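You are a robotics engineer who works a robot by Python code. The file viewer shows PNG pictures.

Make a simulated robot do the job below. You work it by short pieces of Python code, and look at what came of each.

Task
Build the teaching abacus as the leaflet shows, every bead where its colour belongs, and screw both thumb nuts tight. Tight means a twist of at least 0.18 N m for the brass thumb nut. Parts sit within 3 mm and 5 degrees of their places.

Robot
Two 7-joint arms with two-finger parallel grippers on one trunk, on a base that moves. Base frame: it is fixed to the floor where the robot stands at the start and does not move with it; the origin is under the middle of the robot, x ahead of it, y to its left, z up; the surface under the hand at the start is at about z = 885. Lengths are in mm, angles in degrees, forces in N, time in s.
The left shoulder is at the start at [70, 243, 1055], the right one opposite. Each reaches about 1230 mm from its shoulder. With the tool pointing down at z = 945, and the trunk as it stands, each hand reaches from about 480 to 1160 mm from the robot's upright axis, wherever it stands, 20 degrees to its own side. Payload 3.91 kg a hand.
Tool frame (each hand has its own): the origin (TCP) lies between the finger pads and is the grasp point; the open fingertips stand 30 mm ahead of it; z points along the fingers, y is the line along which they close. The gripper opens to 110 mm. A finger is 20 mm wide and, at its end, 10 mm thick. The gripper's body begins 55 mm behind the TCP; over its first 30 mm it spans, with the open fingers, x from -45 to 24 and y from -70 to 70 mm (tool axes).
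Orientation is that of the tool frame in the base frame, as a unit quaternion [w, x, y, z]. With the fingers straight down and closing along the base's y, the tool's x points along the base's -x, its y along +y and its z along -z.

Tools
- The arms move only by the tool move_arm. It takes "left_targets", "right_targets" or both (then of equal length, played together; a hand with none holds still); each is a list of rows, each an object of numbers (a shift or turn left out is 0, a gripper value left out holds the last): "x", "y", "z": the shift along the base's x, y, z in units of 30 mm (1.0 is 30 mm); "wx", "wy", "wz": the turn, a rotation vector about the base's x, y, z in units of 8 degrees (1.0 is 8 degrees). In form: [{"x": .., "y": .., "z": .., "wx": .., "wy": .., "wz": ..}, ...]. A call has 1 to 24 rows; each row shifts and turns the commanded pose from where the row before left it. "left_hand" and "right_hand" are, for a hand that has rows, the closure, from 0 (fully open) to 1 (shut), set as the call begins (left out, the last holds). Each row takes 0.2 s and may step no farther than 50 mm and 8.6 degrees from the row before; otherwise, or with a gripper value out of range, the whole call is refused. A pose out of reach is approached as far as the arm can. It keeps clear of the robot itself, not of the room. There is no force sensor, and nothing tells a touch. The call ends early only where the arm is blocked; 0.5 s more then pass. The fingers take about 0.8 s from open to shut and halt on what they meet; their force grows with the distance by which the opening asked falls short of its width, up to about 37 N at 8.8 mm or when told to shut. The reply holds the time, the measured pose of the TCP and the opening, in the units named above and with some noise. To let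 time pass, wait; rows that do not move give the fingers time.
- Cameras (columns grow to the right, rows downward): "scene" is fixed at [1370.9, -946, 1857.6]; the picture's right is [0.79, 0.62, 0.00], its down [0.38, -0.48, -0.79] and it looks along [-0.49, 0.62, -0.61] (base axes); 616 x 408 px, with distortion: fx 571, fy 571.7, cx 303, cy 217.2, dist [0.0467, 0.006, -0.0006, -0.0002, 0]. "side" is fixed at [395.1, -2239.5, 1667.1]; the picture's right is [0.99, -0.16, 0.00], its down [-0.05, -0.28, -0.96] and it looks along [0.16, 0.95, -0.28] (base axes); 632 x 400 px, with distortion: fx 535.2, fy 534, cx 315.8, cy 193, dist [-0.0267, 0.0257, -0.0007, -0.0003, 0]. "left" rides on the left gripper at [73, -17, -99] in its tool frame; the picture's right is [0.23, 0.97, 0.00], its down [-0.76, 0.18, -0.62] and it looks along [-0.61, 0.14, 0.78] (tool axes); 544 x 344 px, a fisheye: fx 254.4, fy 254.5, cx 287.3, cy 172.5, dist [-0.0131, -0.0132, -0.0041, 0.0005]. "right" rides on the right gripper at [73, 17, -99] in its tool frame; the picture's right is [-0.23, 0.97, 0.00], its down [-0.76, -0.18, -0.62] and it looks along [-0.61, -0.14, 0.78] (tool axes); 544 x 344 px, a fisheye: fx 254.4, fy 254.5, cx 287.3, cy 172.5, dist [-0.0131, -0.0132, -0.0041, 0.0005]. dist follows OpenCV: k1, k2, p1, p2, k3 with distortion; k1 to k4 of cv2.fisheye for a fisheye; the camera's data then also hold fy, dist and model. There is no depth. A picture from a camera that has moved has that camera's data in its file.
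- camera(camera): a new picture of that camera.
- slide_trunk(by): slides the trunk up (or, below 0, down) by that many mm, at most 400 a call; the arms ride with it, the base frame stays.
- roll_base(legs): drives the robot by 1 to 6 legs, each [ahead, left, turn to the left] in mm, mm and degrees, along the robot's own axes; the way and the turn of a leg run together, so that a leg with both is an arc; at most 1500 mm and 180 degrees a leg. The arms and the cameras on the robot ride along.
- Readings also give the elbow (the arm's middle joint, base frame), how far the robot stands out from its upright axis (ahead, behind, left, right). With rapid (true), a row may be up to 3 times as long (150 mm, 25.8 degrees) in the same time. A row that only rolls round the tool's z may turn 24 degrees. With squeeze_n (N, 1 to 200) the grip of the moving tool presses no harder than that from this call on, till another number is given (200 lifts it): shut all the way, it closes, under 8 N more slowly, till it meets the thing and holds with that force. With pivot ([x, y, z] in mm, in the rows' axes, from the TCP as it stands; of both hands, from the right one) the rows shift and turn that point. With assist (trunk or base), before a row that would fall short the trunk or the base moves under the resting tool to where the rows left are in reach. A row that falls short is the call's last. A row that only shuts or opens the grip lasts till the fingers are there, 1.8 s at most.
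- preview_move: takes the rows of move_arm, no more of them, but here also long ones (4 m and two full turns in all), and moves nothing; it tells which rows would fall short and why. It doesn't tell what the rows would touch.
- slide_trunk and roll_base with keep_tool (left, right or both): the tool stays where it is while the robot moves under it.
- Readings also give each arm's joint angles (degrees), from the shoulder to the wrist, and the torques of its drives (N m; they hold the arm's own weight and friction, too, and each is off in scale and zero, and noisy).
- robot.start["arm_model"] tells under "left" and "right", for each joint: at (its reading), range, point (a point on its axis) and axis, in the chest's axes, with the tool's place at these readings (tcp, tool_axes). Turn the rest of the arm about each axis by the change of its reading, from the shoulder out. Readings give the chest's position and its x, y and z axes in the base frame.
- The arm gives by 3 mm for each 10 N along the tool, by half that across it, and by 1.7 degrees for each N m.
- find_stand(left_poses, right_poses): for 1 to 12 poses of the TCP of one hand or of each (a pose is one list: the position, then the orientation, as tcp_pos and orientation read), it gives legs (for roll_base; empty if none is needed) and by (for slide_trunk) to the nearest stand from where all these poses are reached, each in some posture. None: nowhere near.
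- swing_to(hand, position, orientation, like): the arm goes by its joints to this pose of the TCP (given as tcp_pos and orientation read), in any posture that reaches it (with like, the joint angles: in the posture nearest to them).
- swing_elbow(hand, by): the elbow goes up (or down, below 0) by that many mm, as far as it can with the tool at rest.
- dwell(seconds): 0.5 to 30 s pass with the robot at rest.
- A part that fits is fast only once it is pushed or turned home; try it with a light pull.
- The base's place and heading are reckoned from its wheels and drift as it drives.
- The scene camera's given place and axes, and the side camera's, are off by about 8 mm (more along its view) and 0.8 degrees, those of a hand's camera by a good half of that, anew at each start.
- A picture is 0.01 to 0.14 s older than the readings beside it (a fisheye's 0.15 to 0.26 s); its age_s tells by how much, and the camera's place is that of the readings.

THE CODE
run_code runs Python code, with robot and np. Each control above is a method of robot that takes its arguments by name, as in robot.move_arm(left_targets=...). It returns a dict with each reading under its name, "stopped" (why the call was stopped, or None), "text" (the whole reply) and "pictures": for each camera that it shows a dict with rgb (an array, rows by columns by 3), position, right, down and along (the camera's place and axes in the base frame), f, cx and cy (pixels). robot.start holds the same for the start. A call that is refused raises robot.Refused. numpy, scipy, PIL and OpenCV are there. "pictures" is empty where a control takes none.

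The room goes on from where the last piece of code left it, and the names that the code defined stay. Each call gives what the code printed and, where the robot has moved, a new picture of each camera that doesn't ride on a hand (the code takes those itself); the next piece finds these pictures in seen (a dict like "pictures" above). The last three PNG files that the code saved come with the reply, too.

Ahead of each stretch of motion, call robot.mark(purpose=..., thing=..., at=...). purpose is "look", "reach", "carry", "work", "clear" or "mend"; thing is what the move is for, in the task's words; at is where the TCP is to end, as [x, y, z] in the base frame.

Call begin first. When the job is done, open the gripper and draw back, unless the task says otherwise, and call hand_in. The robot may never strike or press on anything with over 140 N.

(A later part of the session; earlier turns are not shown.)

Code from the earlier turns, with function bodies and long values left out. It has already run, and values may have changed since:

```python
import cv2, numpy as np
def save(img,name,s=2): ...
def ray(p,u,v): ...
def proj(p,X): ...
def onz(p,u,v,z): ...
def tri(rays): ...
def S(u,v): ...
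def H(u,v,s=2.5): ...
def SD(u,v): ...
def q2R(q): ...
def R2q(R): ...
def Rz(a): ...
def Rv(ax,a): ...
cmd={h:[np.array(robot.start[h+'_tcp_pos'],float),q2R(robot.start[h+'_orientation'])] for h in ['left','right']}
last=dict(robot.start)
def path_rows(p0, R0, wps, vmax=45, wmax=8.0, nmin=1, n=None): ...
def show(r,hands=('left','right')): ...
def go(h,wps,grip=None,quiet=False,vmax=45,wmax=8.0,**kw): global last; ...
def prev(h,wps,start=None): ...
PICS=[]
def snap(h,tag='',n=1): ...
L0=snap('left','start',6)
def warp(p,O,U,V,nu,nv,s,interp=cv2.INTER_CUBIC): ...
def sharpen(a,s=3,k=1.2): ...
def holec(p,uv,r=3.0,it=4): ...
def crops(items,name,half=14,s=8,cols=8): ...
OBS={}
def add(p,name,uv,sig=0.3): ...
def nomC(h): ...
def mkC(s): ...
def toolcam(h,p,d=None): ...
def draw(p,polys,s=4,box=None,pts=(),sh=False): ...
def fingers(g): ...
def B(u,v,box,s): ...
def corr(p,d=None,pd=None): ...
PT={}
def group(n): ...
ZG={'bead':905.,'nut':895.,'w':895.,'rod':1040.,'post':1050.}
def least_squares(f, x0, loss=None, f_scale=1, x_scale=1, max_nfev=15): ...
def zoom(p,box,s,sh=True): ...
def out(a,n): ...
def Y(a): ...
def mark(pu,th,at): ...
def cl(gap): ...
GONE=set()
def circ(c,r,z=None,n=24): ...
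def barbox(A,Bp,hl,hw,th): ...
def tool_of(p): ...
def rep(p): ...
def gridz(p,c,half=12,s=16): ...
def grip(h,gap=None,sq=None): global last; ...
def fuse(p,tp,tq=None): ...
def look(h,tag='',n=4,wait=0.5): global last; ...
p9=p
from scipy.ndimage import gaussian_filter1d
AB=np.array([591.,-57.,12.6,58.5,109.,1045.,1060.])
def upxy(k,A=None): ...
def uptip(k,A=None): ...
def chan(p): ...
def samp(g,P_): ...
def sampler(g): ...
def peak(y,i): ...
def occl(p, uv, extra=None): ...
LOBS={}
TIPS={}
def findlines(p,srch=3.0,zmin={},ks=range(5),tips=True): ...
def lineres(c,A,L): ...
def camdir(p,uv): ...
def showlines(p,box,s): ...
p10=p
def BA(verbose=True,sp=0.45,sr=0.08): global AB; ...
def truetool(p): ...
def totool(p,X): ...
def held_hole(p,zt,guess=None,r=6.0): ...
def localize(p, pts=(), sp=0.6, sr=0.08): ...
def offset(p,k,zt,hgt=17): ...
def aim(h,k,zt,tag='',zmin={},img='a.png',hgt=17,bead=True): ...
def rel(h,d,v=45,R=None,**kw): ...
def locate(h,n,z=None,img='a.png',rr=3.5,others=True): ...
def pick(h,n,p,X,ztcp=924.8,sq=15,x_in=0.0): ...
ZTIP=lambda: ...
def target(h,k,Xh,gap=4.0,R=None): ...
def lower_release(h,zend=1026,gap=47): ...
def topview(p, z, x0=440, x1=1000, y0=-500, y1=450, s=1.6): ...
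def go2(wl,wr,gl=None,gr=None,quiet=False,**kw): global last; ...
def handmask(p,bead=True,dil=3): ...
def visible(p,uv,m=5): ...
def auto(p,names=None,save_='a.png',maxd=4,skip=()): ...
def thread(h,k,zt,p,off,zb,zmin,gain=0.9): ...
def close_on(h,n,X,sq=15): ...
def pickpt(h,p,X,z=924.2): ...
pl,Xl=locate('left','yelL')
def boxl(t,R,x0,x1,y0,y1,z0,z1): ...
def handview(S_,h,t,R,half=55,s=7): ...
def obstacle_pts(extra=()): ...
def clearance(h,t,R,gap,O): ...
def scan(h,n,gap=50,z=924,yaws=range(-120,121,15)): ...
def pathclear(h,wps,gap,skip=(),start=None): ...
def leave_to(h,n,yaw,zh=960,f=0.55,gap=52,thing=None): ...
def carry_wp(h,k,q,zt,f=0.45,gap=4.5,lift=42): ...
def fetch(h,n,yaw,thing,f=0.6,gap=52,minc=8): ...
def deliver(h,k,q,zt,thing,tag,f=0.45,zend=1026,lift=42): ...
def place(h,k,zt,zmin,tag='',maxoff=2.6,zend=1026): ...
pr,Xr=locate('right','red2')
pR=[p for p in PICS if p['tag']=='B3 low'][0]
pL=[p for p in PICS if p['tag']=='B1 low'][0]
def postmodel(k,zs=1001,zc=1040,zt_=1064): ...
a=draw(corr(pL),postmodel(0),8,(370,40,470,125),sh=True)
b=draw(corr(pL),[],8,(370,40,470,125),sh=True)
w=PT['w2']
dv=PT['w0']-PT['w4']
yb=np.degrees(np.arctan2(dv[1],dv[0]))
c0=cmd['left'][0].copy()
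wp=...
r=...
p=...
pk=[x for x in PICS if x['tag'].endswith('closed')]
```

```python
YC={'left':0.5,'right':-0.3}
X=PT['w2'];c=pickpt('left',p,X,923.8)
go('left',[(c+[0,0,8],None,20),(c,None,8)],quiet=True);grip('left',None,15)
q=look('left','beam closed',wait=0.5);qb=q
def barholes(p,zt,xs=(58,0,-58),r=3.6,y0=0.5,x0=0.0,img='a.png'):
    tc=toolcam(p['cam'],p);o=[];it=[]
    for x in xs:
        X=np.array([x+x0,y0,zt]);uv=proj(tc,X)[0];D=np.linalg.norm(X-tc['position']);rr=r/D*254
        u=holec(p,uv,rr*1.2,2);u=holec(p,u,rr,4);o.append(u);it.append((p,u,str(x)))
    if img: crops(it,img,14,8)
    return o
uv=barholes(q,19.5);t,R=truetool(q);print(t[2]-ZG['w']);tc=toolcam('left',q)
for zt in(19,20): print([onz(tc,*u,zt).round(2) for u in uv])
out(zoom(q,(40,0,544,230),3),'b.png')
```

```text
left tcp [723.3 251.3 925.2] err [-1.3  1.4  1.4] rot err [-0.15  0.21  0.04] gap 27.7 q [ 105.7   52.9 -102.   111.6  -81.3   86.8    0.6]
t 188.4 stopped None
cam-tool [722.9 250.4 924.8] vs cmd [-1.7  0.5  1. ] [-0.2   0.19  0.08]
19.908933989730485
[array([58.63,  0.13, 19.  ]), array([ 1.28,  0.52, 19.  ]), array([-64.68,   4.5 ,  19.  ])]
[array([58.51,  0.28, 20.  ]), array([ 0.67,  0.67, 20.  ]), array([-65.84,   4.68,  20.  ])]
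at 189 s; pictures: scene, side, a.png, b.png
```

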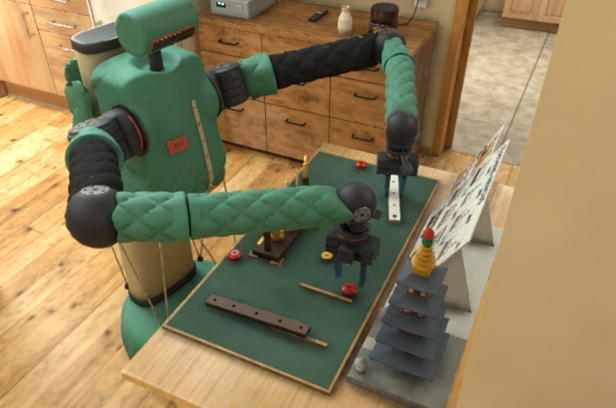

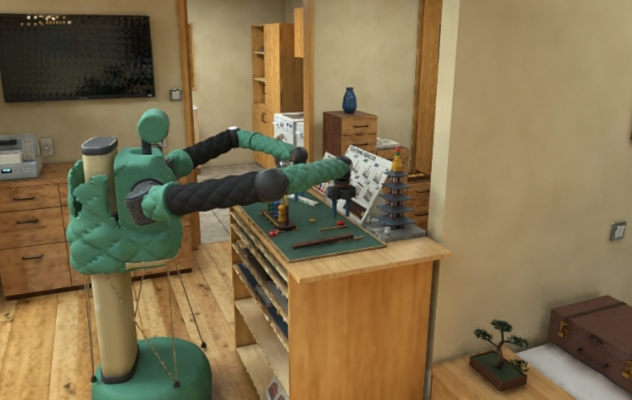

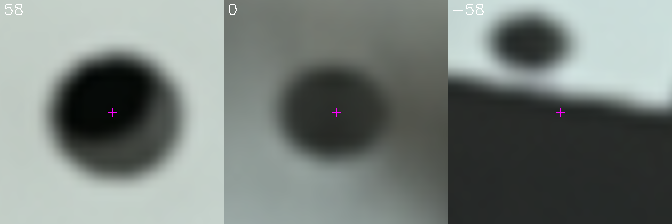

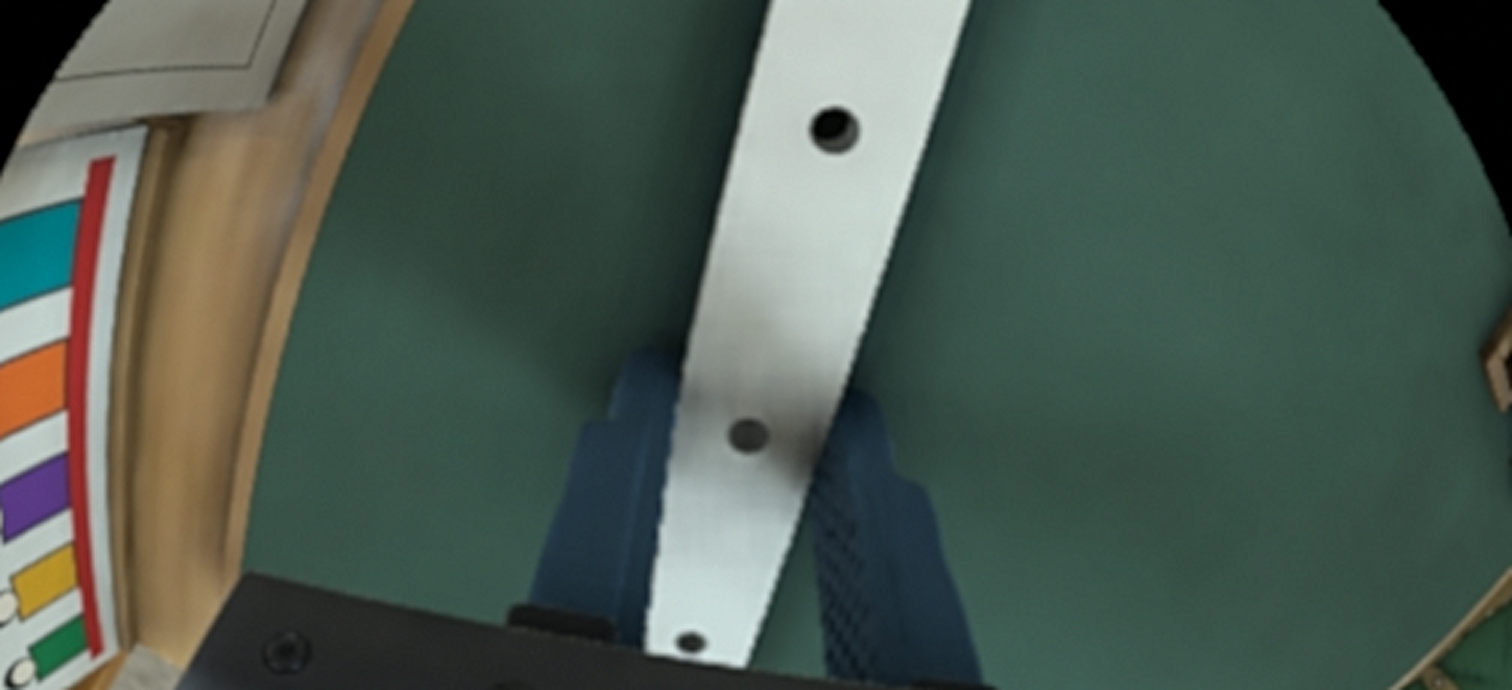

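```python
def ringfit(p,cam,X,r0,sign=1,srch=1.3,ch=None,n=36):
    # circle on the plane z=X[2] of the frame that cam is given in; sign=1: brighter outside
    g=p['rgb'].astype(np.float32).mean(2) if ch is None else ch;sm=sampler(g);X=np.array(X,float).copy();r=r0
    for it in range(3):
        a=np.linspace(0,2*np.pi,n,endpoint=False);rs=np.arange(r-srch-0.3,r+srch+0.3,0.08)
        Pp=X+np.stack([np.cos(a)[:,None]*rs,np.sin(a)[:,None]*rs,0*a[:,None]*rs],-1)
        pr=sm(proj(cam,Pp.reshape(-1,3)).reshape(n,-1,2));gr=sign*np.gradient(gaussian_filter1d(pr,2,axis=1),axis=1)
        e=[];w=[]
        for j in range(n):
            i=4+int(np.argmax(gr[j,4:-4]));e.append(rs[0]+0.08*peak(gr[j],i));w.append(max(gr[j,i],1e-3))
        e=np.array(e);w=np.minimum(np.array(w)/np.median(w),1);A=np.stack([np.cos(a),np.sin(a),1+0*a],1);ww=w.copy()
        for _ in range(5):
            s=np.linalg.lstsq(A*ww[:,None],e*ww,rcond=None)[0];res=e-A@s;ww=w/np.sqrt(1+(res/0.1)**2)
        X[:2]+=s[:2];r=s[2];srch=0.8
    return X,r,float(np.median(np.abs(res)))
SP=57.96
def barpose(p,x0,verbose=True,xs=(1,0,-1),r=3.6):
    # x0: x,y,z of the middle hole's top, heading(deg), pitch(deg)
    tc=toolcam(p['cam'],p)
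    def pts(x):
        u=np.array([np.cos(np.radians(x[3])),np.sin(np.radians(x[3])),np.sin(np.radians(x[4]))]);return np.array([x[:3]+u*SP*k for k in xs])
    uv=[];info=[]
    for X in pts(np.array(x0,float)):
        Xc,rr,rs=ringfit(p,tc,X,r);uv.append(proj(tc,Xc)[0]);info.append((round(float(rr),2),round(rs,2)))
    uv=np.array(uv);x0=np.array(x0,float)
    f=lambda x:np.concatenate([(proj(tc,pts(x))-uv).ravel()/0.12,(x-x0)/[5,5,2,3,1.0]])
    s=least_squares(f,x0);sd=np.sqrt(np.diag(np.linalg.inv(s.jac.T@s.jac)))
    if verbose: print('bar',s.x.round(2),'sd',sd.round(2),info,'res',(f(s.x)[:2*len(xs)]*0.12).round(2))
    return s.x,uv
bp,uv=barpose(q,[0.6,0.6,20,0,0]);crops([(q,u,'') for u in uv],'a.png',14,8)
print(ringfit(L0,corr(L0),PT['w0'],6.5),ringfit(PICS[6],corr(PICS[6]),PT['w4'],6.5),ringfit(pl,corr(pl),PT['w0'],6.5))
```

```text
bar [ 0.28  0.56 20.35  0.12 -0.02] sd [0.1  0.05 0.24 0.06 0.21] [(3.74, 0.02), (3.72, 0.05), (3.31, 0.05)] res [ 0. -0. -0.  0.  0.  0.]
(array([666.16179069, 340.89145631, 904.8601623 ]), np.float64(5.592162360124139), 0.0807653973839364) (array([784.020621  , 159.9347247 , 904.83984146]), np.float64(5.804619501980475), 0.09638936520044794) (array([665.91272524, 340.76726541, 904.8601623 ]), np.float64(6.110261548651336), 0.0620542676828415)
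at 189 s; pictures: a.png
```

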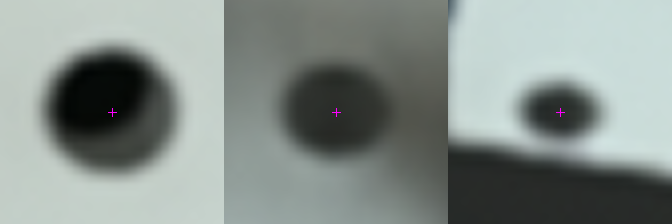

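```python
for n in('w0','w1','w2','w3','w4'): GONE.add(n)
def abpose(p,free=(0.8,0.8,0.4)):
    L=[(k,uv,s,camdir(p,uv)) for k,uv,s in LOBS.get(p['id'],[])];T=TIPS.get(p['id'],[]);O=[(n,uv,s) for (i,n),(uv,s) in OBS.items() if i==p['id'] and n in PT]
    def f(x):
        c=corr(p,None,x[:6]);A=AB.copy();A[:3]+=x[6:];r=[x/[.6,.6,.6,.08,.08,.08,*free]]
        if L: r.append(lineres(c,A,L)/0.35)
        if T: r.append((proj(c,[uptip(k,A) for k,_,_ in T])-np.array([t[1] for t in T])).ravel()/0.5)
        if O: r.append((proj(c,[PT[n] for n,_,_ in O])-np.array([o[1] for o in O])).ravel()/0.25)
        return np.concatenate(r)
    s=least_squares(f,np.zeros(9));sd=np.sqrt(np.diag(np.linalg.inv(s.jac.T@s.jac)));print(p['tag'],'abacus shift',s.x[6:].round(2),'sd',sd[6:].round(2),'cam',s.x[:6].round(2),len(L),len(T),[o[0] for o in O]);return s.x
pY=[x for x in PICS if x['tag']=='Y4 rel'][0];handmask(pY,False);findlines(pY,3,{1:990,2:990,3:990});localize(pY);auto(pY,['red3','nut1','b0','b1','b2'],save_='b.png');findlines(pY,2,{1:990,2:990,3:990});xa=abpose(pY)
pY2=[x for x in PICS if x['tag']=='Y4 low'][0];auto(pY2,['red3','nut1','b0','b1','b2'],save_=None);abpose(pY2)
def bar_target(bp,zbot,A,th=12,flip=0):
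    yaw=A[2]+90+flip+bp[3]
    R=Y(yaw);return np.array([A[0],A[1],zbot])-R.apply([bp[0],bp[1],bp[2]+th]),R
def bar_world(p,bp,th=12):
    t,R=truetool(p);u=R.apply([np.cos(np.radians(bp[3])),np.sin(np.radians(bp[3])),np.sin(np.radians(bp[4]))]);c=t+R.apply([bp[0],bp[1],bp[2]+th])
    hd=(np.degrees(np.arctan2(u[1],u[0]))-90+90)%180-90;return c,hd,np.degrees(np.arcsin(u[2]))
T,RT=bar_target(bp,1070.5,AB);print(T,RT.apply([np.cos(np.radians(bp[3])),np.sin(np.radians(bp[3])),0]),np.sin(np.radians(AB[2])))
```

```text
loc [ 0.04  0.73 -0.06 -0.01 -0.01  0.06] sd [0.18 0.16 0.2 ] n 19 3 0 rms 0.51
Y4 rel abacus shift [-0.13 -0.04  0.  ] sd [0.23 0.25 0.1 ] cam [-0.08  0.75  0.09 -0.08 -0.05  0.12] 19 3 ['red3', 'nut1', 'b0', 'b1']
Y4 low abacus shift [-0.46  0.3   0.05] sd [0.24 0.25 0.08] cam [-0.08  0.96 -0.03 -0.   -0.06  0.08] 24 3 ['red3', 'nut1', 'b0', 'b1', 'b2']
[ 591.1450833   -57.89830624 1102.8451924 ] [ 0.22721076 -0.97384561  0.        ] 0.2272107616818948
at 189 s; pictures: b.png
```

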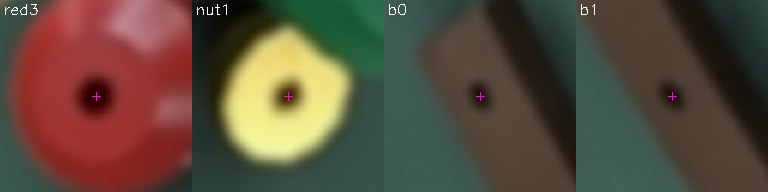

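```python
c0=cmd['left'][0].copy();Tc=T-np.array([-1.0,1.0,1.0])
mark('carry','white beam',[T[0],T[1],1032])
go('left',[(c0+[0,0,45],None,25),([685,170,1112],Y(116),40),([Tc[0],Tc[1],1114],RT,40),(Tc,None,8)])
p=look('left','beam hover');bp2,uv=barpose(p,bp)
c=corr(p);out(draw(c,[[[*upxy(k),905],uptip(k)] for k in range(5)],3,(40,0,544,230),pts=[PT[m] for m in PT if m not in GONE],sh=True),'a.png')
print(bar_world(p,bp2),AB[:3])
```

```text
left tcp [ 592.   -55.9 1103.3] err [-0.1  3.   1.5] rot err [0.07 0.09 0.07] gap 27.7 q [116.4  25.4 -90.8 112.8 -64.4  90.5  10.6]
t 193.3 stopped None
cam-tool [ 592.   -56.8 1102.6] vs cmd [-0.1  2.1  0.8] [0.06 0.08 0.02]
bar [ 0.54  0.46 22.17  0.02 -0.23] sd [0.1  0.05 0.25 0.06 0.21] [(3.74, 0.02), (3.6, 0.05), (3.35, 0.05)] res [ 0.02 -0.   -0.04 -0.    0.02  0.01]
(array([ 591.63459126,  -57.43041491, 1068.47320157]), np.float64(13.261791302595839), np.float64(0.15607982394180395)) [590.66027382 -58.29586232  13.13291304]
at 194 s; pictures: scene, side, a.png
```

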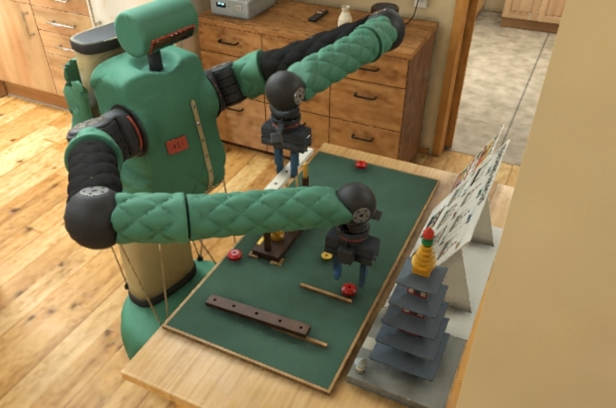

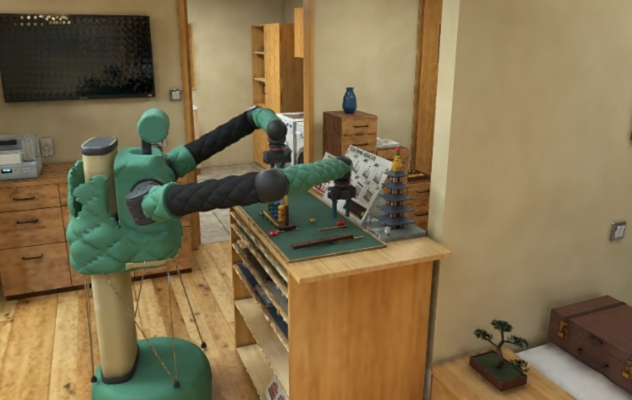

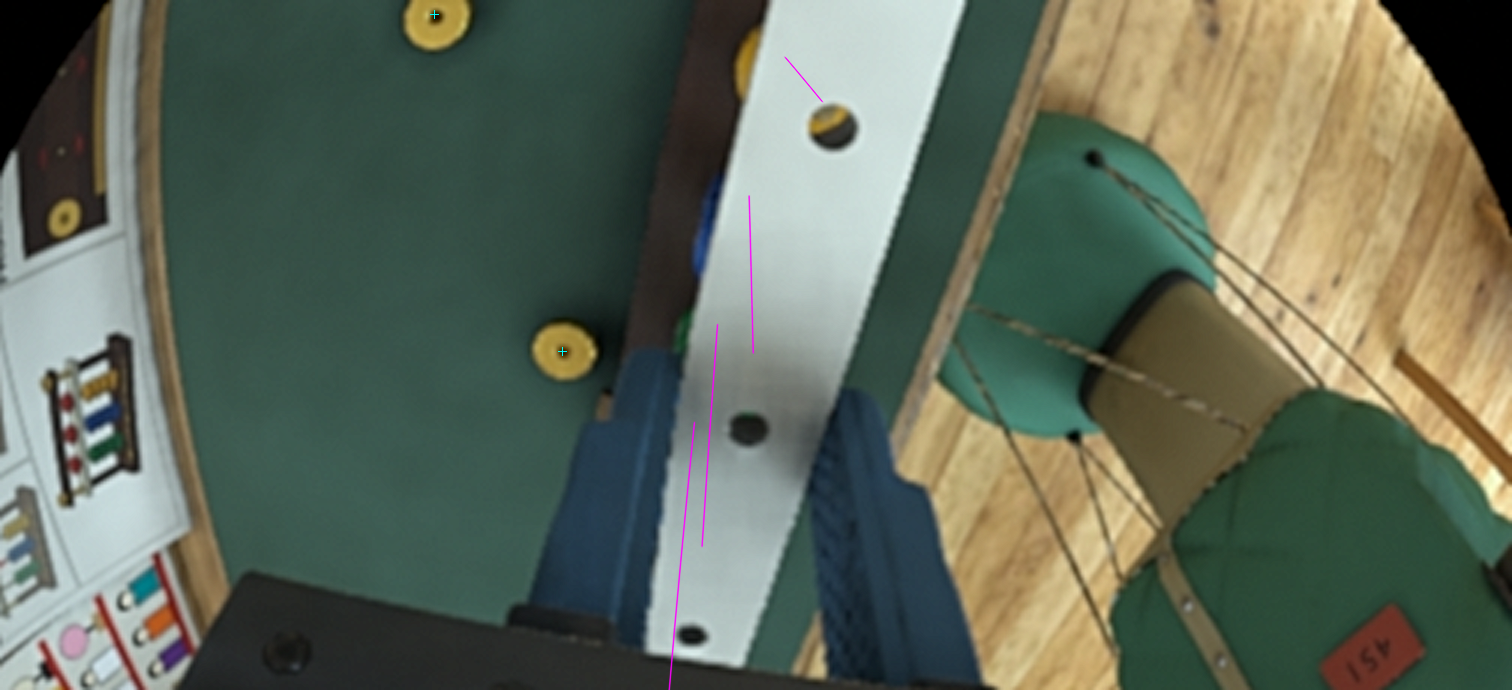

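```python
def addring(p,n,r=3.3):
    c=corr(p);uv=proj(c,PT[n])[0];D=np.linalg.norm(PT[n]-c['position']);u=holec(p,uv,max(r/D*254,1.8));add(p,n,u,0.3);return (p,u,n)
crops([addring(p,'nut1'),addring(p,'nut2')],'b.png',16,8)
localize(p);cb,hd,pit=bar_world(p,bp2);print(cb,hd,pit,'need',AB[:2]-cb[:2],AB[2]-hd)
# far edge of the base, in earlier pictures and in this one
def edge_t(p,ss,z=909.5,t0=36,sign=1):
    c=corr(p);a=p['rgb'].astype(np.float32);sm=sampler(a[...,1]-a[...,0]);h=np.radians(AB[2]);u=np.array([-np.sin(h),np.cos(h),0]);f=np.array([np.cos(h),np.sin(h),0]);o=[]
    for s in ss:
        ts=np.arange(t0-6,t0+6,0.1);X=np.array([AB[0],AB[1],z])+u*s+f*ts[:,None]
        pr=np.mean([sm(proj(c,X+u*d)) for d in np.arange(-4,4.1,1)],0);gr=sign*np.gradient(gaussian_filter1d(pr,5));i=10+int(np.argmax(gr[10:-10]));o.append(round(float(ts[0]+0.1*peak(gr,i)),2))
    return o
print(edge_t(p,[-70,-50,-30,-10,10,30,50]))
for x in (p9,p10,pL): print(x['tag'],edge_t(x,[-70,-30,30,50,70]))
```

```text
loc [ 0.45 -0.31  0.32 -0.02 -0.05 -0.02] sd [0.41 0.41 0.52] n 0 0 2 rms 0.56
[ 592.21009218  -57.76803603 1068.74648274] 13.243767385879778 0.1842426990754078 need [-1.54981836 -0.52782628] -0.11085434437362629
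[37.27, 37.54, 37.56, 37.6, 38.16, 37.56, 37.79]
g2 carry [38.04, 38.4, 38.12, 38.18, 38.31]
G hover [38.48, 38.76, 38.0, 38.6, 38.04]
B1 low [38.6, 38.14, 38.53, 39.53, 36.4]
at 194 s; pictures: b.png
```

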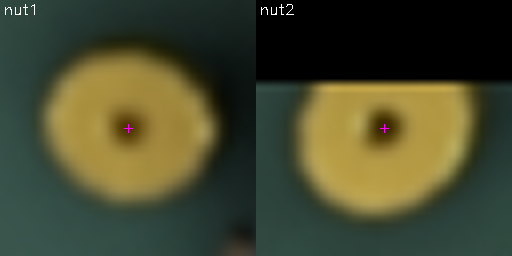

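```python
c0=cmd['left'][0]+[-1.7,-0.6,0];Rn=Rz(-0.1)*cmd['left'][1]
go('left',[(c0+[0,0,-1.5],Rn,5),(c0+[0,0,-15],None,4.6)])
def barlook(h,bp,tag,lm=('nut1','nut2')):
    p=look(h,tag);bp2,uv=barpose(p,bp);c=corr(p)
    for n in lm:
        if visible(p,proj(c,PT[n])[0],4): addring(p,n)
    localize(p);cb,hd,pit=bar_world(p,bp2);print('bottom centre',cb.round(2),'pitch',round(pit,2),'need',(AB[:2]-cb[:2]).round(2),round(AB[2]-hd,2))
    c=corr(p);box=(int(uv[0][0])-20,max(int(uv[0][1])-20,0),int(uv[0][0])+20,max(int(uv[0][1])-20,0)+40)
    k=3 if abs(((np.degrees(np.arctan2(*cmd[h][1].apply([-1,0,0])[[1,0]]))-103+180)%360)-180)<90 else 1
    a=np.hstack([draw(c,[circ([*upxy(k),0],3,1049.5),circ([*upxy(k),0],2,1050.5)],16,box),draw(c,[],16,box)]);out(a,'b.png')
    out(draw(c,[],3,(40,0,544,230),pts=[PT[m] for m in PT if m not in GONE],sh=True),'a.png')
    return p,bp2,cb,hd
p,bp3,cb,hd=barlook('left',bp2,'beam low');print(edge_t(p,[-50,-30,-10,10,30,50]))
```

```text
left tcp [ 589.6  -57.7 1088.2] err [-0.8  1.8  1.4] rot err [0.07 0.09 0.24] gap 27.7 q [115.6  25.5 -91.3 113.8 -65.5  89.6  11.3]
t 194.9 stopped None
cam-tool [ 589.2  -58.2 1087.9] vs cmd [-1.2  1.3  1. ] [0.11 0.07 0.19]
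bar [ 0.45  0.53 22.31  0.04 -0.19] sd [0.1  0.05 0.25 0.06 0.21] [(3.72, 0.04), (3.64, 0.07), (3.4, 0.04)] res [ 0.02  0.01 -0.06 -0.01  0.03  0.01]
loc [ 0.67 -0.12  0.5   0.01 -0.07 -0.03] sd [0.4  0.41 0.51] n 0 0 2 rms 0.64
bottom centre [ 589.65  -58.77 1054.02] pitch 0.07 need [1.01 0.48] -0.14
[37.21, 37.36, 37.55, 37.66, 37.35, 38.08]
at 195 s; pictures: scene, side, b.png, a.png
```

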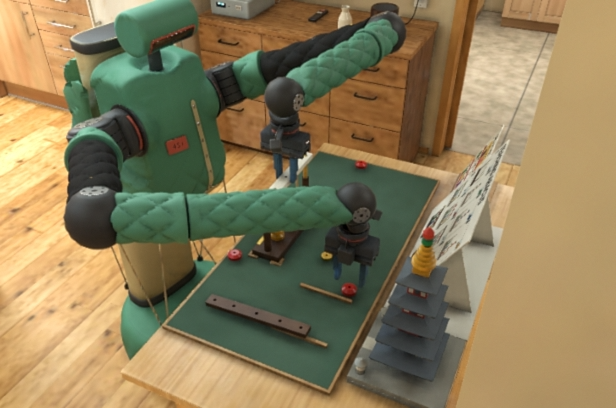

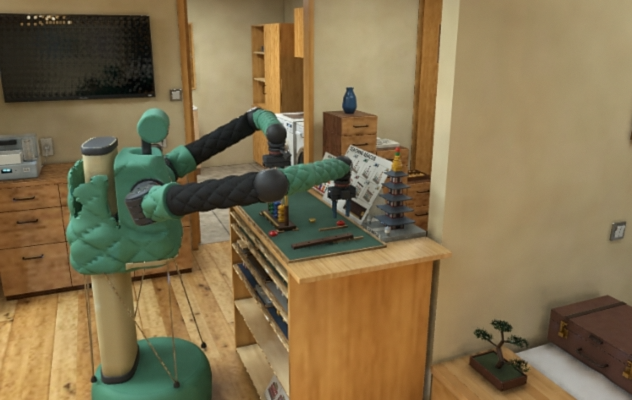

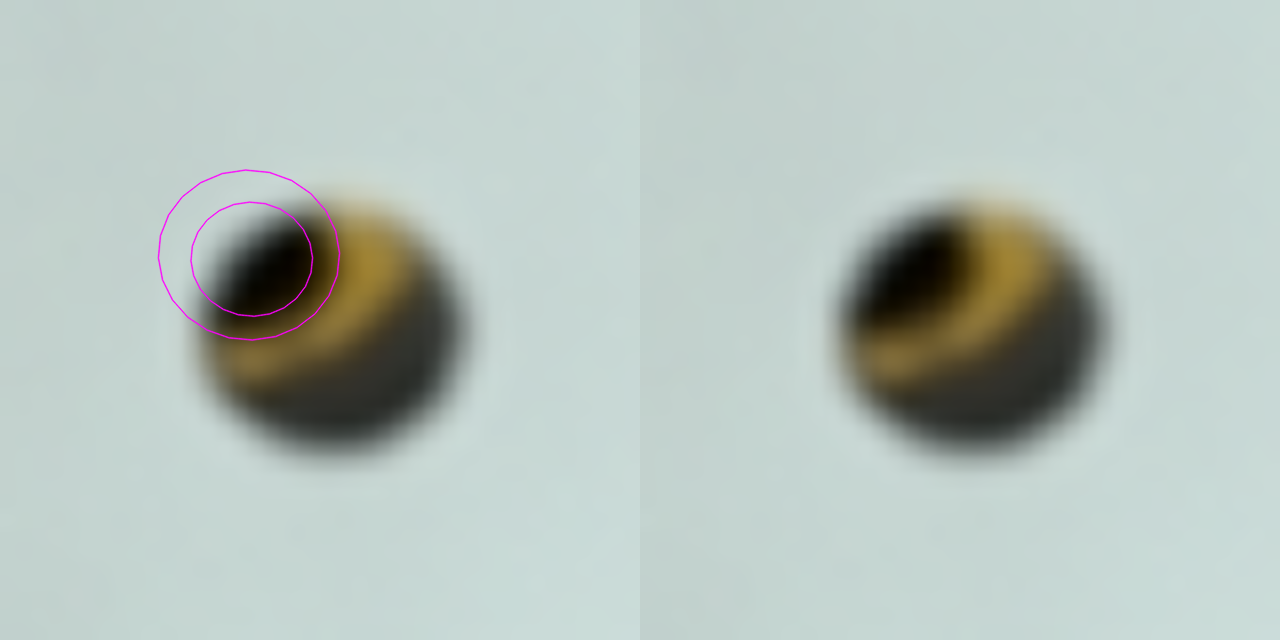

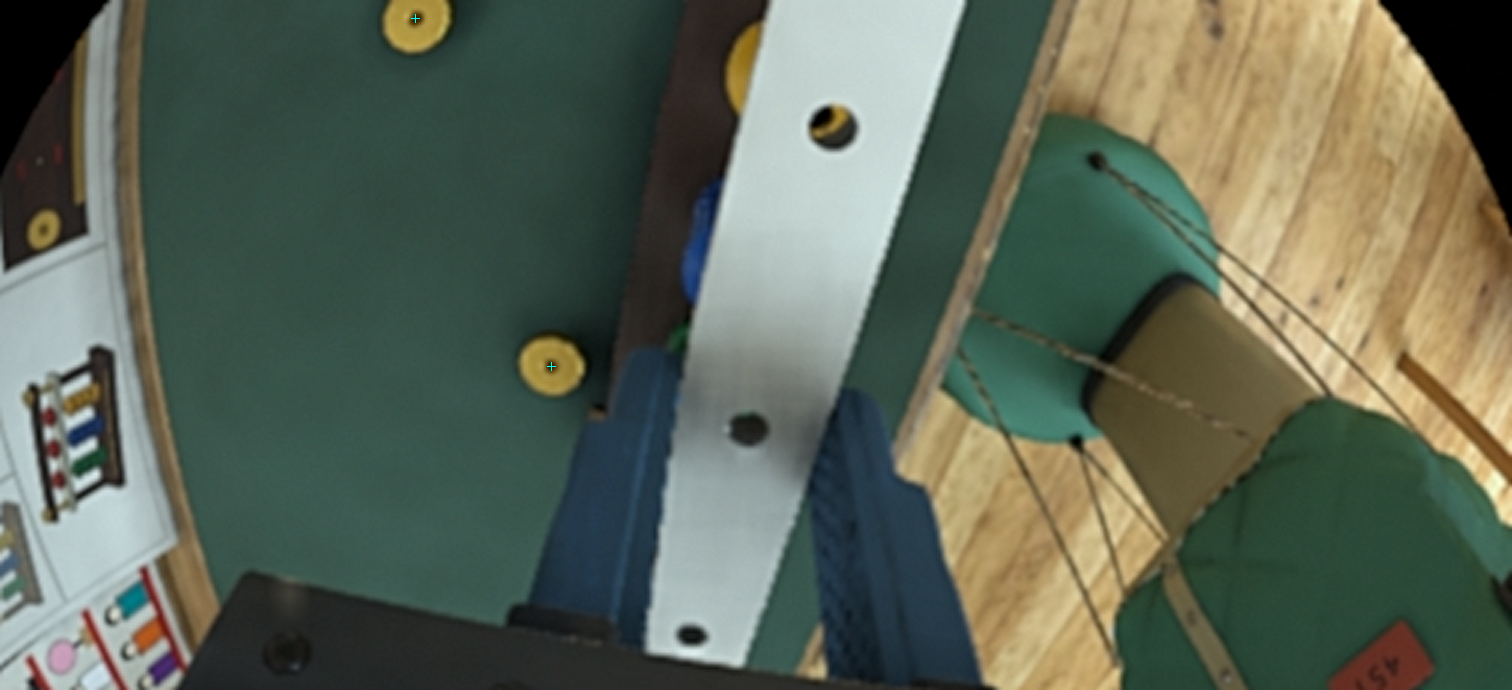

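```python
def barstep(h,bp,cb,d,rot,dz,v,tag,lm=('nut1','nut2')):
    c0=cmd[h][0]+[d[0],d[1],0];Rn=Rz(rot)*cmd[h][1]
    w=[(c0+[0,0,-1.0],Rn,5)] if (np.hypot(*d)>0 or rot) else []
    go(h,w+[(c0+[0,0,-dz],Rn,v)])
    p,bp2,cb2,hd=barlook(h,bp,tag,lm);lag=dz-(cb[2]-cb2[2]);ok=lag<2 and abs(bp2[4]-bp[4])<0.8
    print('lag',round(lag,2),'OK' if ok else 'NOT OK',last[h+'_joint torques']);return ok,p,bp2,cb2,hd
ok,p,bp4,cb,hd=barstep('left',bp3,cb,(0.8,0.4),-0.12,10.5,2.6,'beam rods')
if ok: ok,p,bp5,cb,hd=barstep('left',bp4,cb,(0,0),0,11,2.8,'beam sleeves')
```

```text
left tcp [ 590.9  -57.1 1076. ] err [-0.3  2.  -0.3] rot err [0.07 0.09 0.36] gap 27.7 q [114.9  25.5 -91.7 114.2 -66.4  89.1  11.4]
t 197.0 stopped None
cam-tool [ 590.8  -57.4 1076.1] vs cmd [-0.5  1.7 -0.2] [0.11 0.06 0.28]
bar [ 0.4   0.56 22.5   0.06 -0.01] sd [0.1  0.05 0.25 0.06 0.21] [(3.69, 0.02), (3.71, 0.07), (3.44, 0.05)] res [-0.   -0.    0.    0.01 -0.   -0.  ]
loc [ 0.7  -0.42  0.56 -0.02 -0.07 -0.02] sd [0.39 0.4  0.5 ] n 0 0 2 rms 0.8
bottom centre [ 591.2   -58.3  1042.14] pitch -0.08 need [-0.54 -0.  ] -0.1
lag -1.38 OK [26.14, 0.24, 7.57, -6.48, 0.56, -1.41, -0.32]
left tcp [ 591.4  -56.5 1066.3] err [0.2 2.6 1. ] rot err [0.07 0.09 0.29] gap 27.7 q [114.2  25.6 -92.1 114.7 -67.2  88.5  11.7]
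t 198.7 stopped None
cam-tool [ 590.8  -57.6 1065.8] vs cmd [-0.4  1.5  0.5] [0.07 0.06 0.24]
bar [ 0.16  0.72 23.07  0.2   0.45] sd [0.1  0.05 0.25 0.06 0.21] [(3.93, 0.06), (3.73, 0.24), (3.72, 0.09)] res [-0.08 -0.03  0.19  0.07 -0.12 -0.04]
loc [ 0.56 -0.1   0.46  0.01 -0.05 -0.03] sd [0.39 0.39 0.49] n 0 0 2 rms 0.55
bottom centre [ 590.86  -57.88 1031.17] pitch -0.54 need [-0.2  -0.42] 0.09
lag 0.03 OK [25.64, -1.46, 7.42, -5.94, 0.39, -1.21, -0.24]
at 199 s; pictures: scene, side, b.png, a.png
```

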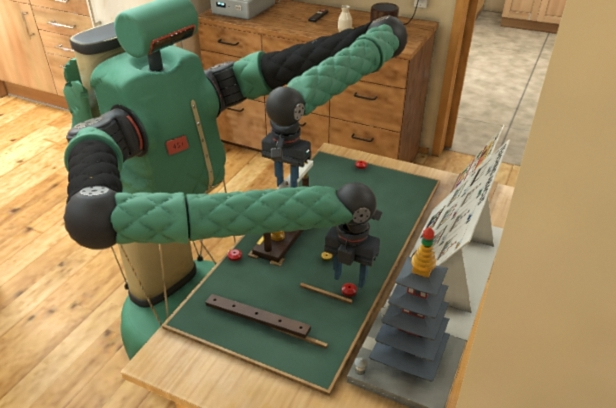

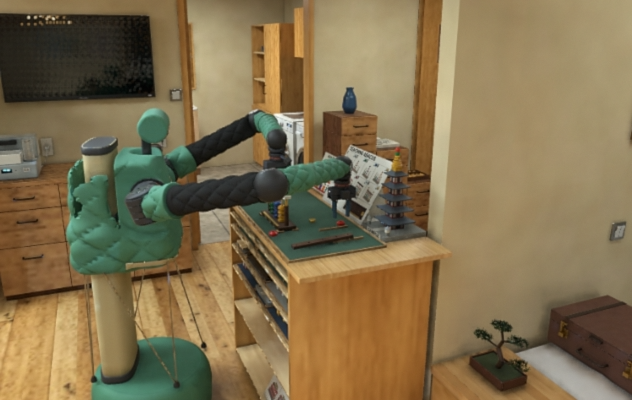

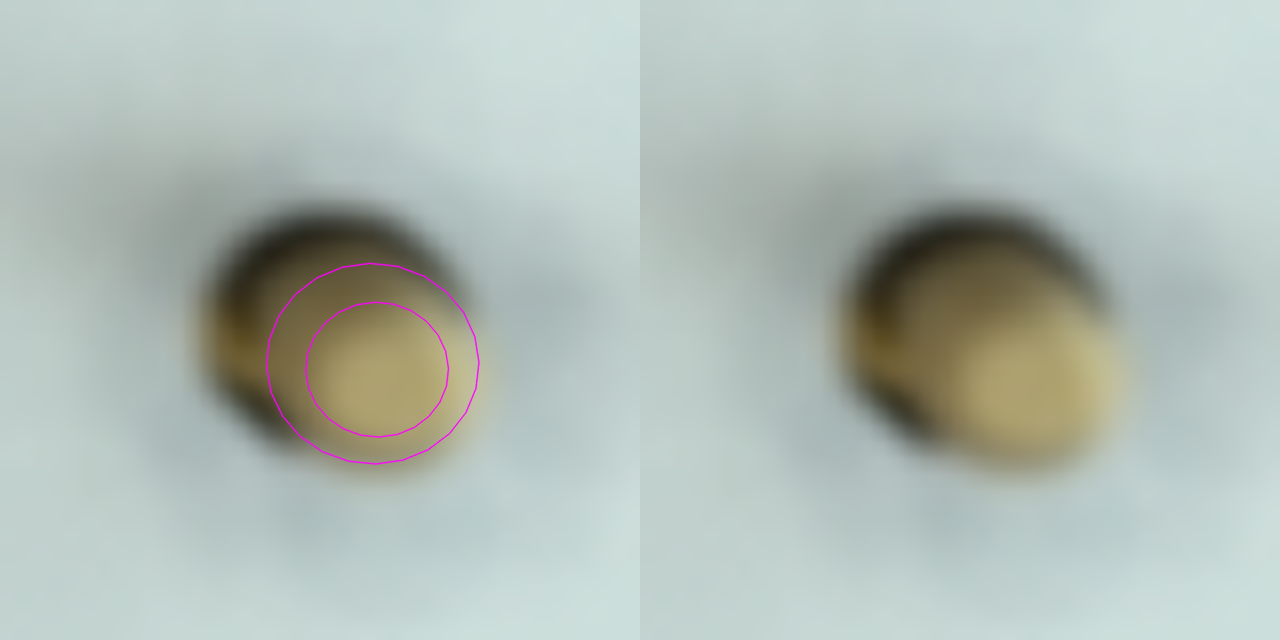

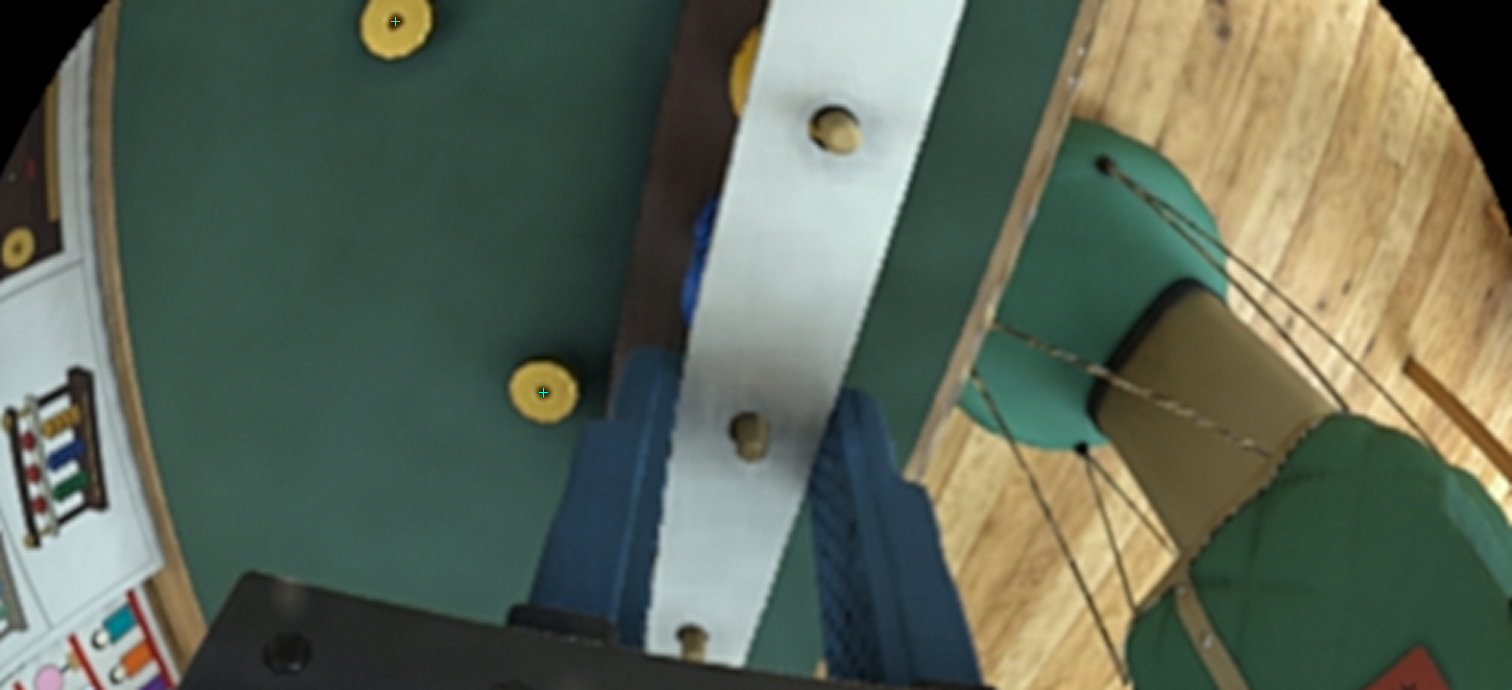

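```python
c0=cmd['left'][0].copy();print(c0)
go('left',[(c0+[0,0,-26],None,9),(c0+[0,0,-34],None,3)])
p=look('left','beam seat');addring(p,'nut1');addring(p,'nut2');localize(p);t,R=truetool(p);print(t,'beam bottom if not slipped',t[2]-22.5-12,last['left_joint torques'])
def barwidth(p,zt,xs=(30,40,70,80)):
    tc=toolcam(p['cam'],p);sm=sampler(p['rgb'].astype(np.float32).mean(2));o=[]
    for x in xs:
        ys=np.arange(-20,20,0.05);X=np.stack([0*ys+x,ys,0*ys+zt],1);gr=np.gradient(gaussian_filter1d(sm(proj(tc,X)),4))
        i=np.argmax(gr[:200]);j=600+np.argmax(-gr[600:]);o.append(round(float((peak(-gr,j)-peak(gr,i))*0.05),2))
    return o
for x in (qb,PICS[-3],p): print(x['tag'],barwidth(x,22.5))
out(zoom(p,(40,0,544,230),3),'a.png')
```

```text
[ 591.2450833   -59.09830624 1065.3451924 ]
left tcp [ 589.9  -57.9 1032.7] err [-1.3  1.2  1.4] rot err [ 0.09 -0.07  0.29] gap 27.7 q [112.6  25.5 -94.  116.1 -69.8  86.5  12.5]
t 200.9 stopped None
cam-tool [ 589.9  -57.4 1032.2] vs cmd [-1.3  1.7  0.9] [0.02 0.01 0.22]
loc [ 1.24 -0.49  1.01 -0.   -0.1  -0.05] sd [0.37 0.37 0.46] n 0 0 2 rms 1.0
[ 591.40287535  -57.88825243 1033.17441481] beam bottom if not slipped 998.6744148111975 [24.02, -2.61, 6.34, -3.89, 0.88, -1.65, -0.35]
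beam closed [29.12, 29.23, 29.14, 29.99]
beam rods [28.56, 28.59, 28.39, 29.48]
beam seat [28.6, 28.63, 28.53, 29.6]
at 201 s; pictures: scene, side, a.png
```

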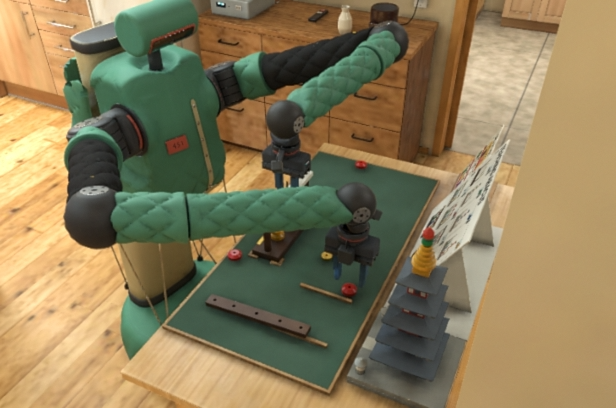

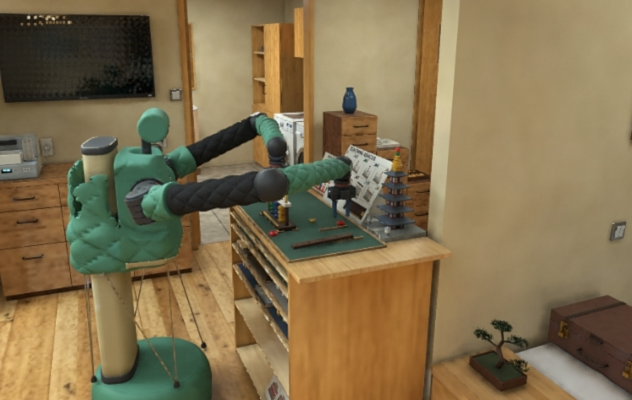

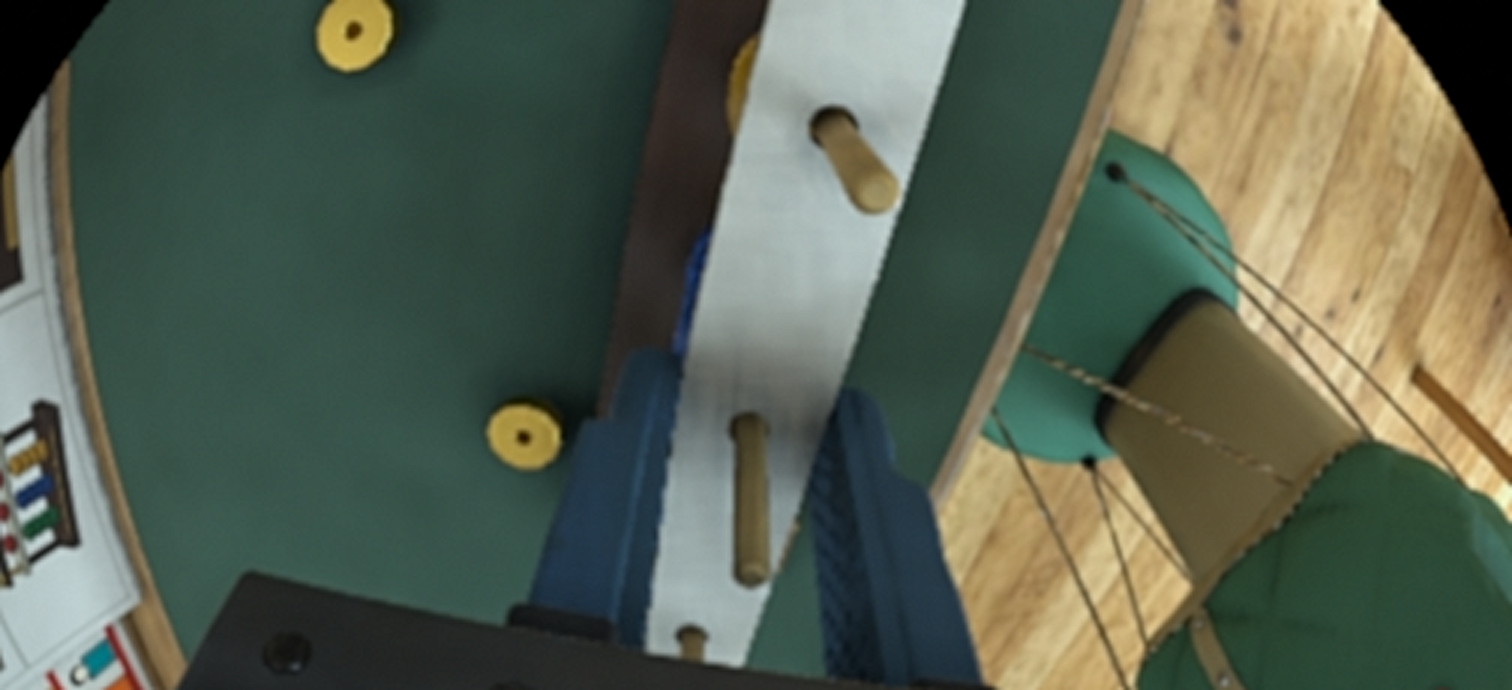

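```python
c0=cmd['left'][0].copy();mark('clear','white beam',c0+[0,0,80]);grip('left',48)
p=look('left','beam rel');print(barwidth(p,22.5),barwidth(p,22.5,(-25,-35)),barwidth(PICS[-2],22.5,(-25,-35)))
out(zoom(p,(40,0,544,230),3),'a.png')
b=PT['redL'];wl=[(c0+[0,0,80],None,40),([575,200,1105],Y(140)),([b[0],b[1],1010],Y(165)),([b[0],b[1],962],None,25)]
print(pathclear('left',wl[1:],52,('redL',),(wl[0][0],cmd['left'][1])));prev('left',wl+[([b[0],b[1],924],None),([b[0],b[1],1000],None),([578,0,1116],None),([578,0,1040],None)])
```

```text
left tcp [ 591.1  -58.3 1032.2] err [-0.1  0.8  0.9] rot err [0.07 0.09 0.29] gap 47.9 q [112.5  25.5 -94.  116.2 -69.8  86.4  12.6]
t 201.9 stopped None
cam-tool [ 591.2  -58.1 1031.7] vs cmd [-0.1  1.   0.4] [0.15 0.07 0.26]
[28.77, 28.95, 28.67, 29.96] [29.24, 28.78] [26.72, 25.94]
(14.2, 'fing', array([ 583.,   70., 1108.]))
every row is in reach
at 202 s; pictures: scene, side, a.png
```

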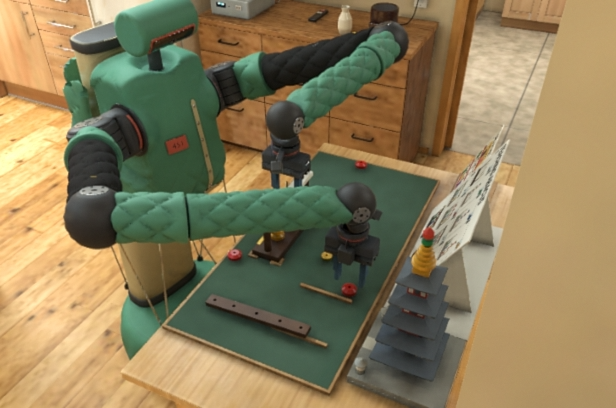

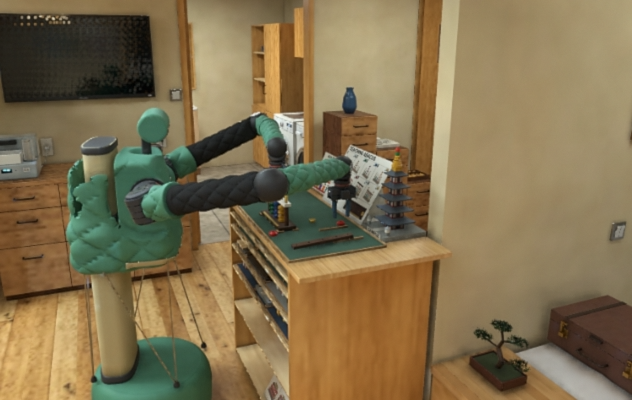

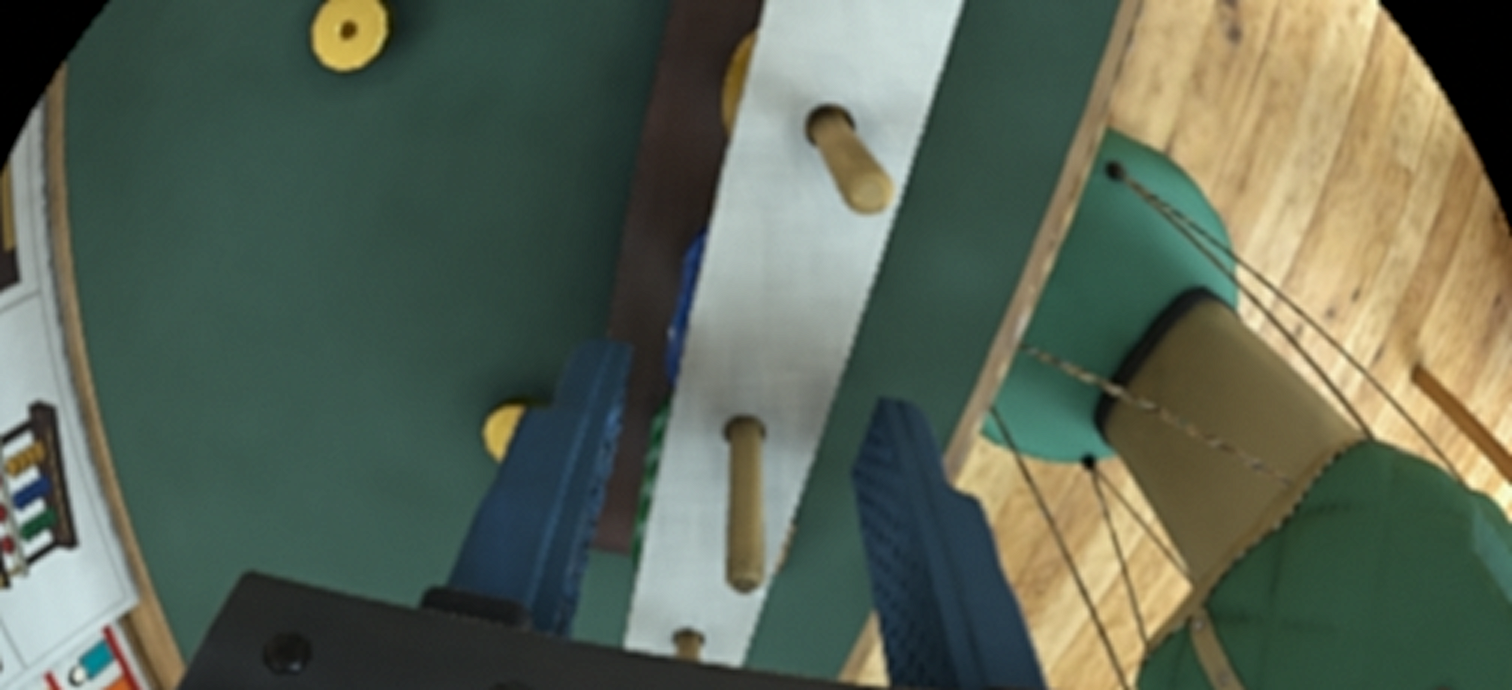

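```python
def chan(p):
    a=p['rgb'].astype(np.float32);return (a[...,0]*0.5+a[...,1]*0.5-a[...,2])*1.2
SEG={'rod':[(3.0,z) for z in range(1017,1045,4)],'post':[(3.0,z) for z in(1048,1052,1056)]+[(5.8,z) for z in(1018,1022,1026,1030)]}
Xr=onz(corr(pr),*OBS[(pr['id'],'red2')][0],ZG['bead']);c=pickpt('right',pr,Xr);print(c)
mark('reach','red bead',c)
go2(wl,[(c+[0,0,8],None,12),(c,None,5)],gl=cl(52))
q,zt=close_on('right','red2',Xr);out(zoom(q,(190,90,390,200),4),'b.png')
pl,Xl=locate('left','redL')
```

```text
[ 849.67095047 -144.84466916  924.2       ]
left tcp [564.9 319.9 963. ] err [-0.5  0.6  1. ] rot err [ 0.16  0.33 -0.29] gap 51.5 q [ 114.6   69.2 -104.1  130.7  -78.    91.3   45.4]
right tcp [ 848.4 -143.8  924.9] err [-1.3  1.   0.7] rot err [-0.04  0.32  0.07] gap 48.2 q [ 107.2   35.  -107.6   91.7  -76.2   82.1  -49.5]
t 206.4 stopped None
right tcp [ 849.1 -143.   925.8] err [-0.6  1.8  1.6] rot err [-0.04  0.32  0.07] gap 33.9 q [ 107.2   34.9 -107.5   91.7  -76.3   82.1  -49.4]
t 207.7 stopped None
cam-tool [ 849.1 -142.9  925.4] vs cmd [-0.6  2.   1.2] [-0.08  0.27  0.08]
loc [-0.13 -0.21  0.13 -0.01  0.01  0.01] sd [0.39 0.26 0.4 ] n 0 0 1 rms 0.13
bead top in tool z 14.87 (array([ 0.42817833, -0.25415551, 14.86835113]), array([288.38953052, 143.78492524]))
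cam-tool [565.1 320.  962.5] vs cmd [-0.3  0.7  0.5] [ 0.07  0.3  -0.23]
redL model [565.4 319.3 910.7] seen [564.8 318.1 910.7] in tool [ 0.5  1.9 51.7]
at 208 s; pictures: scene, side, b.png, a.png
```

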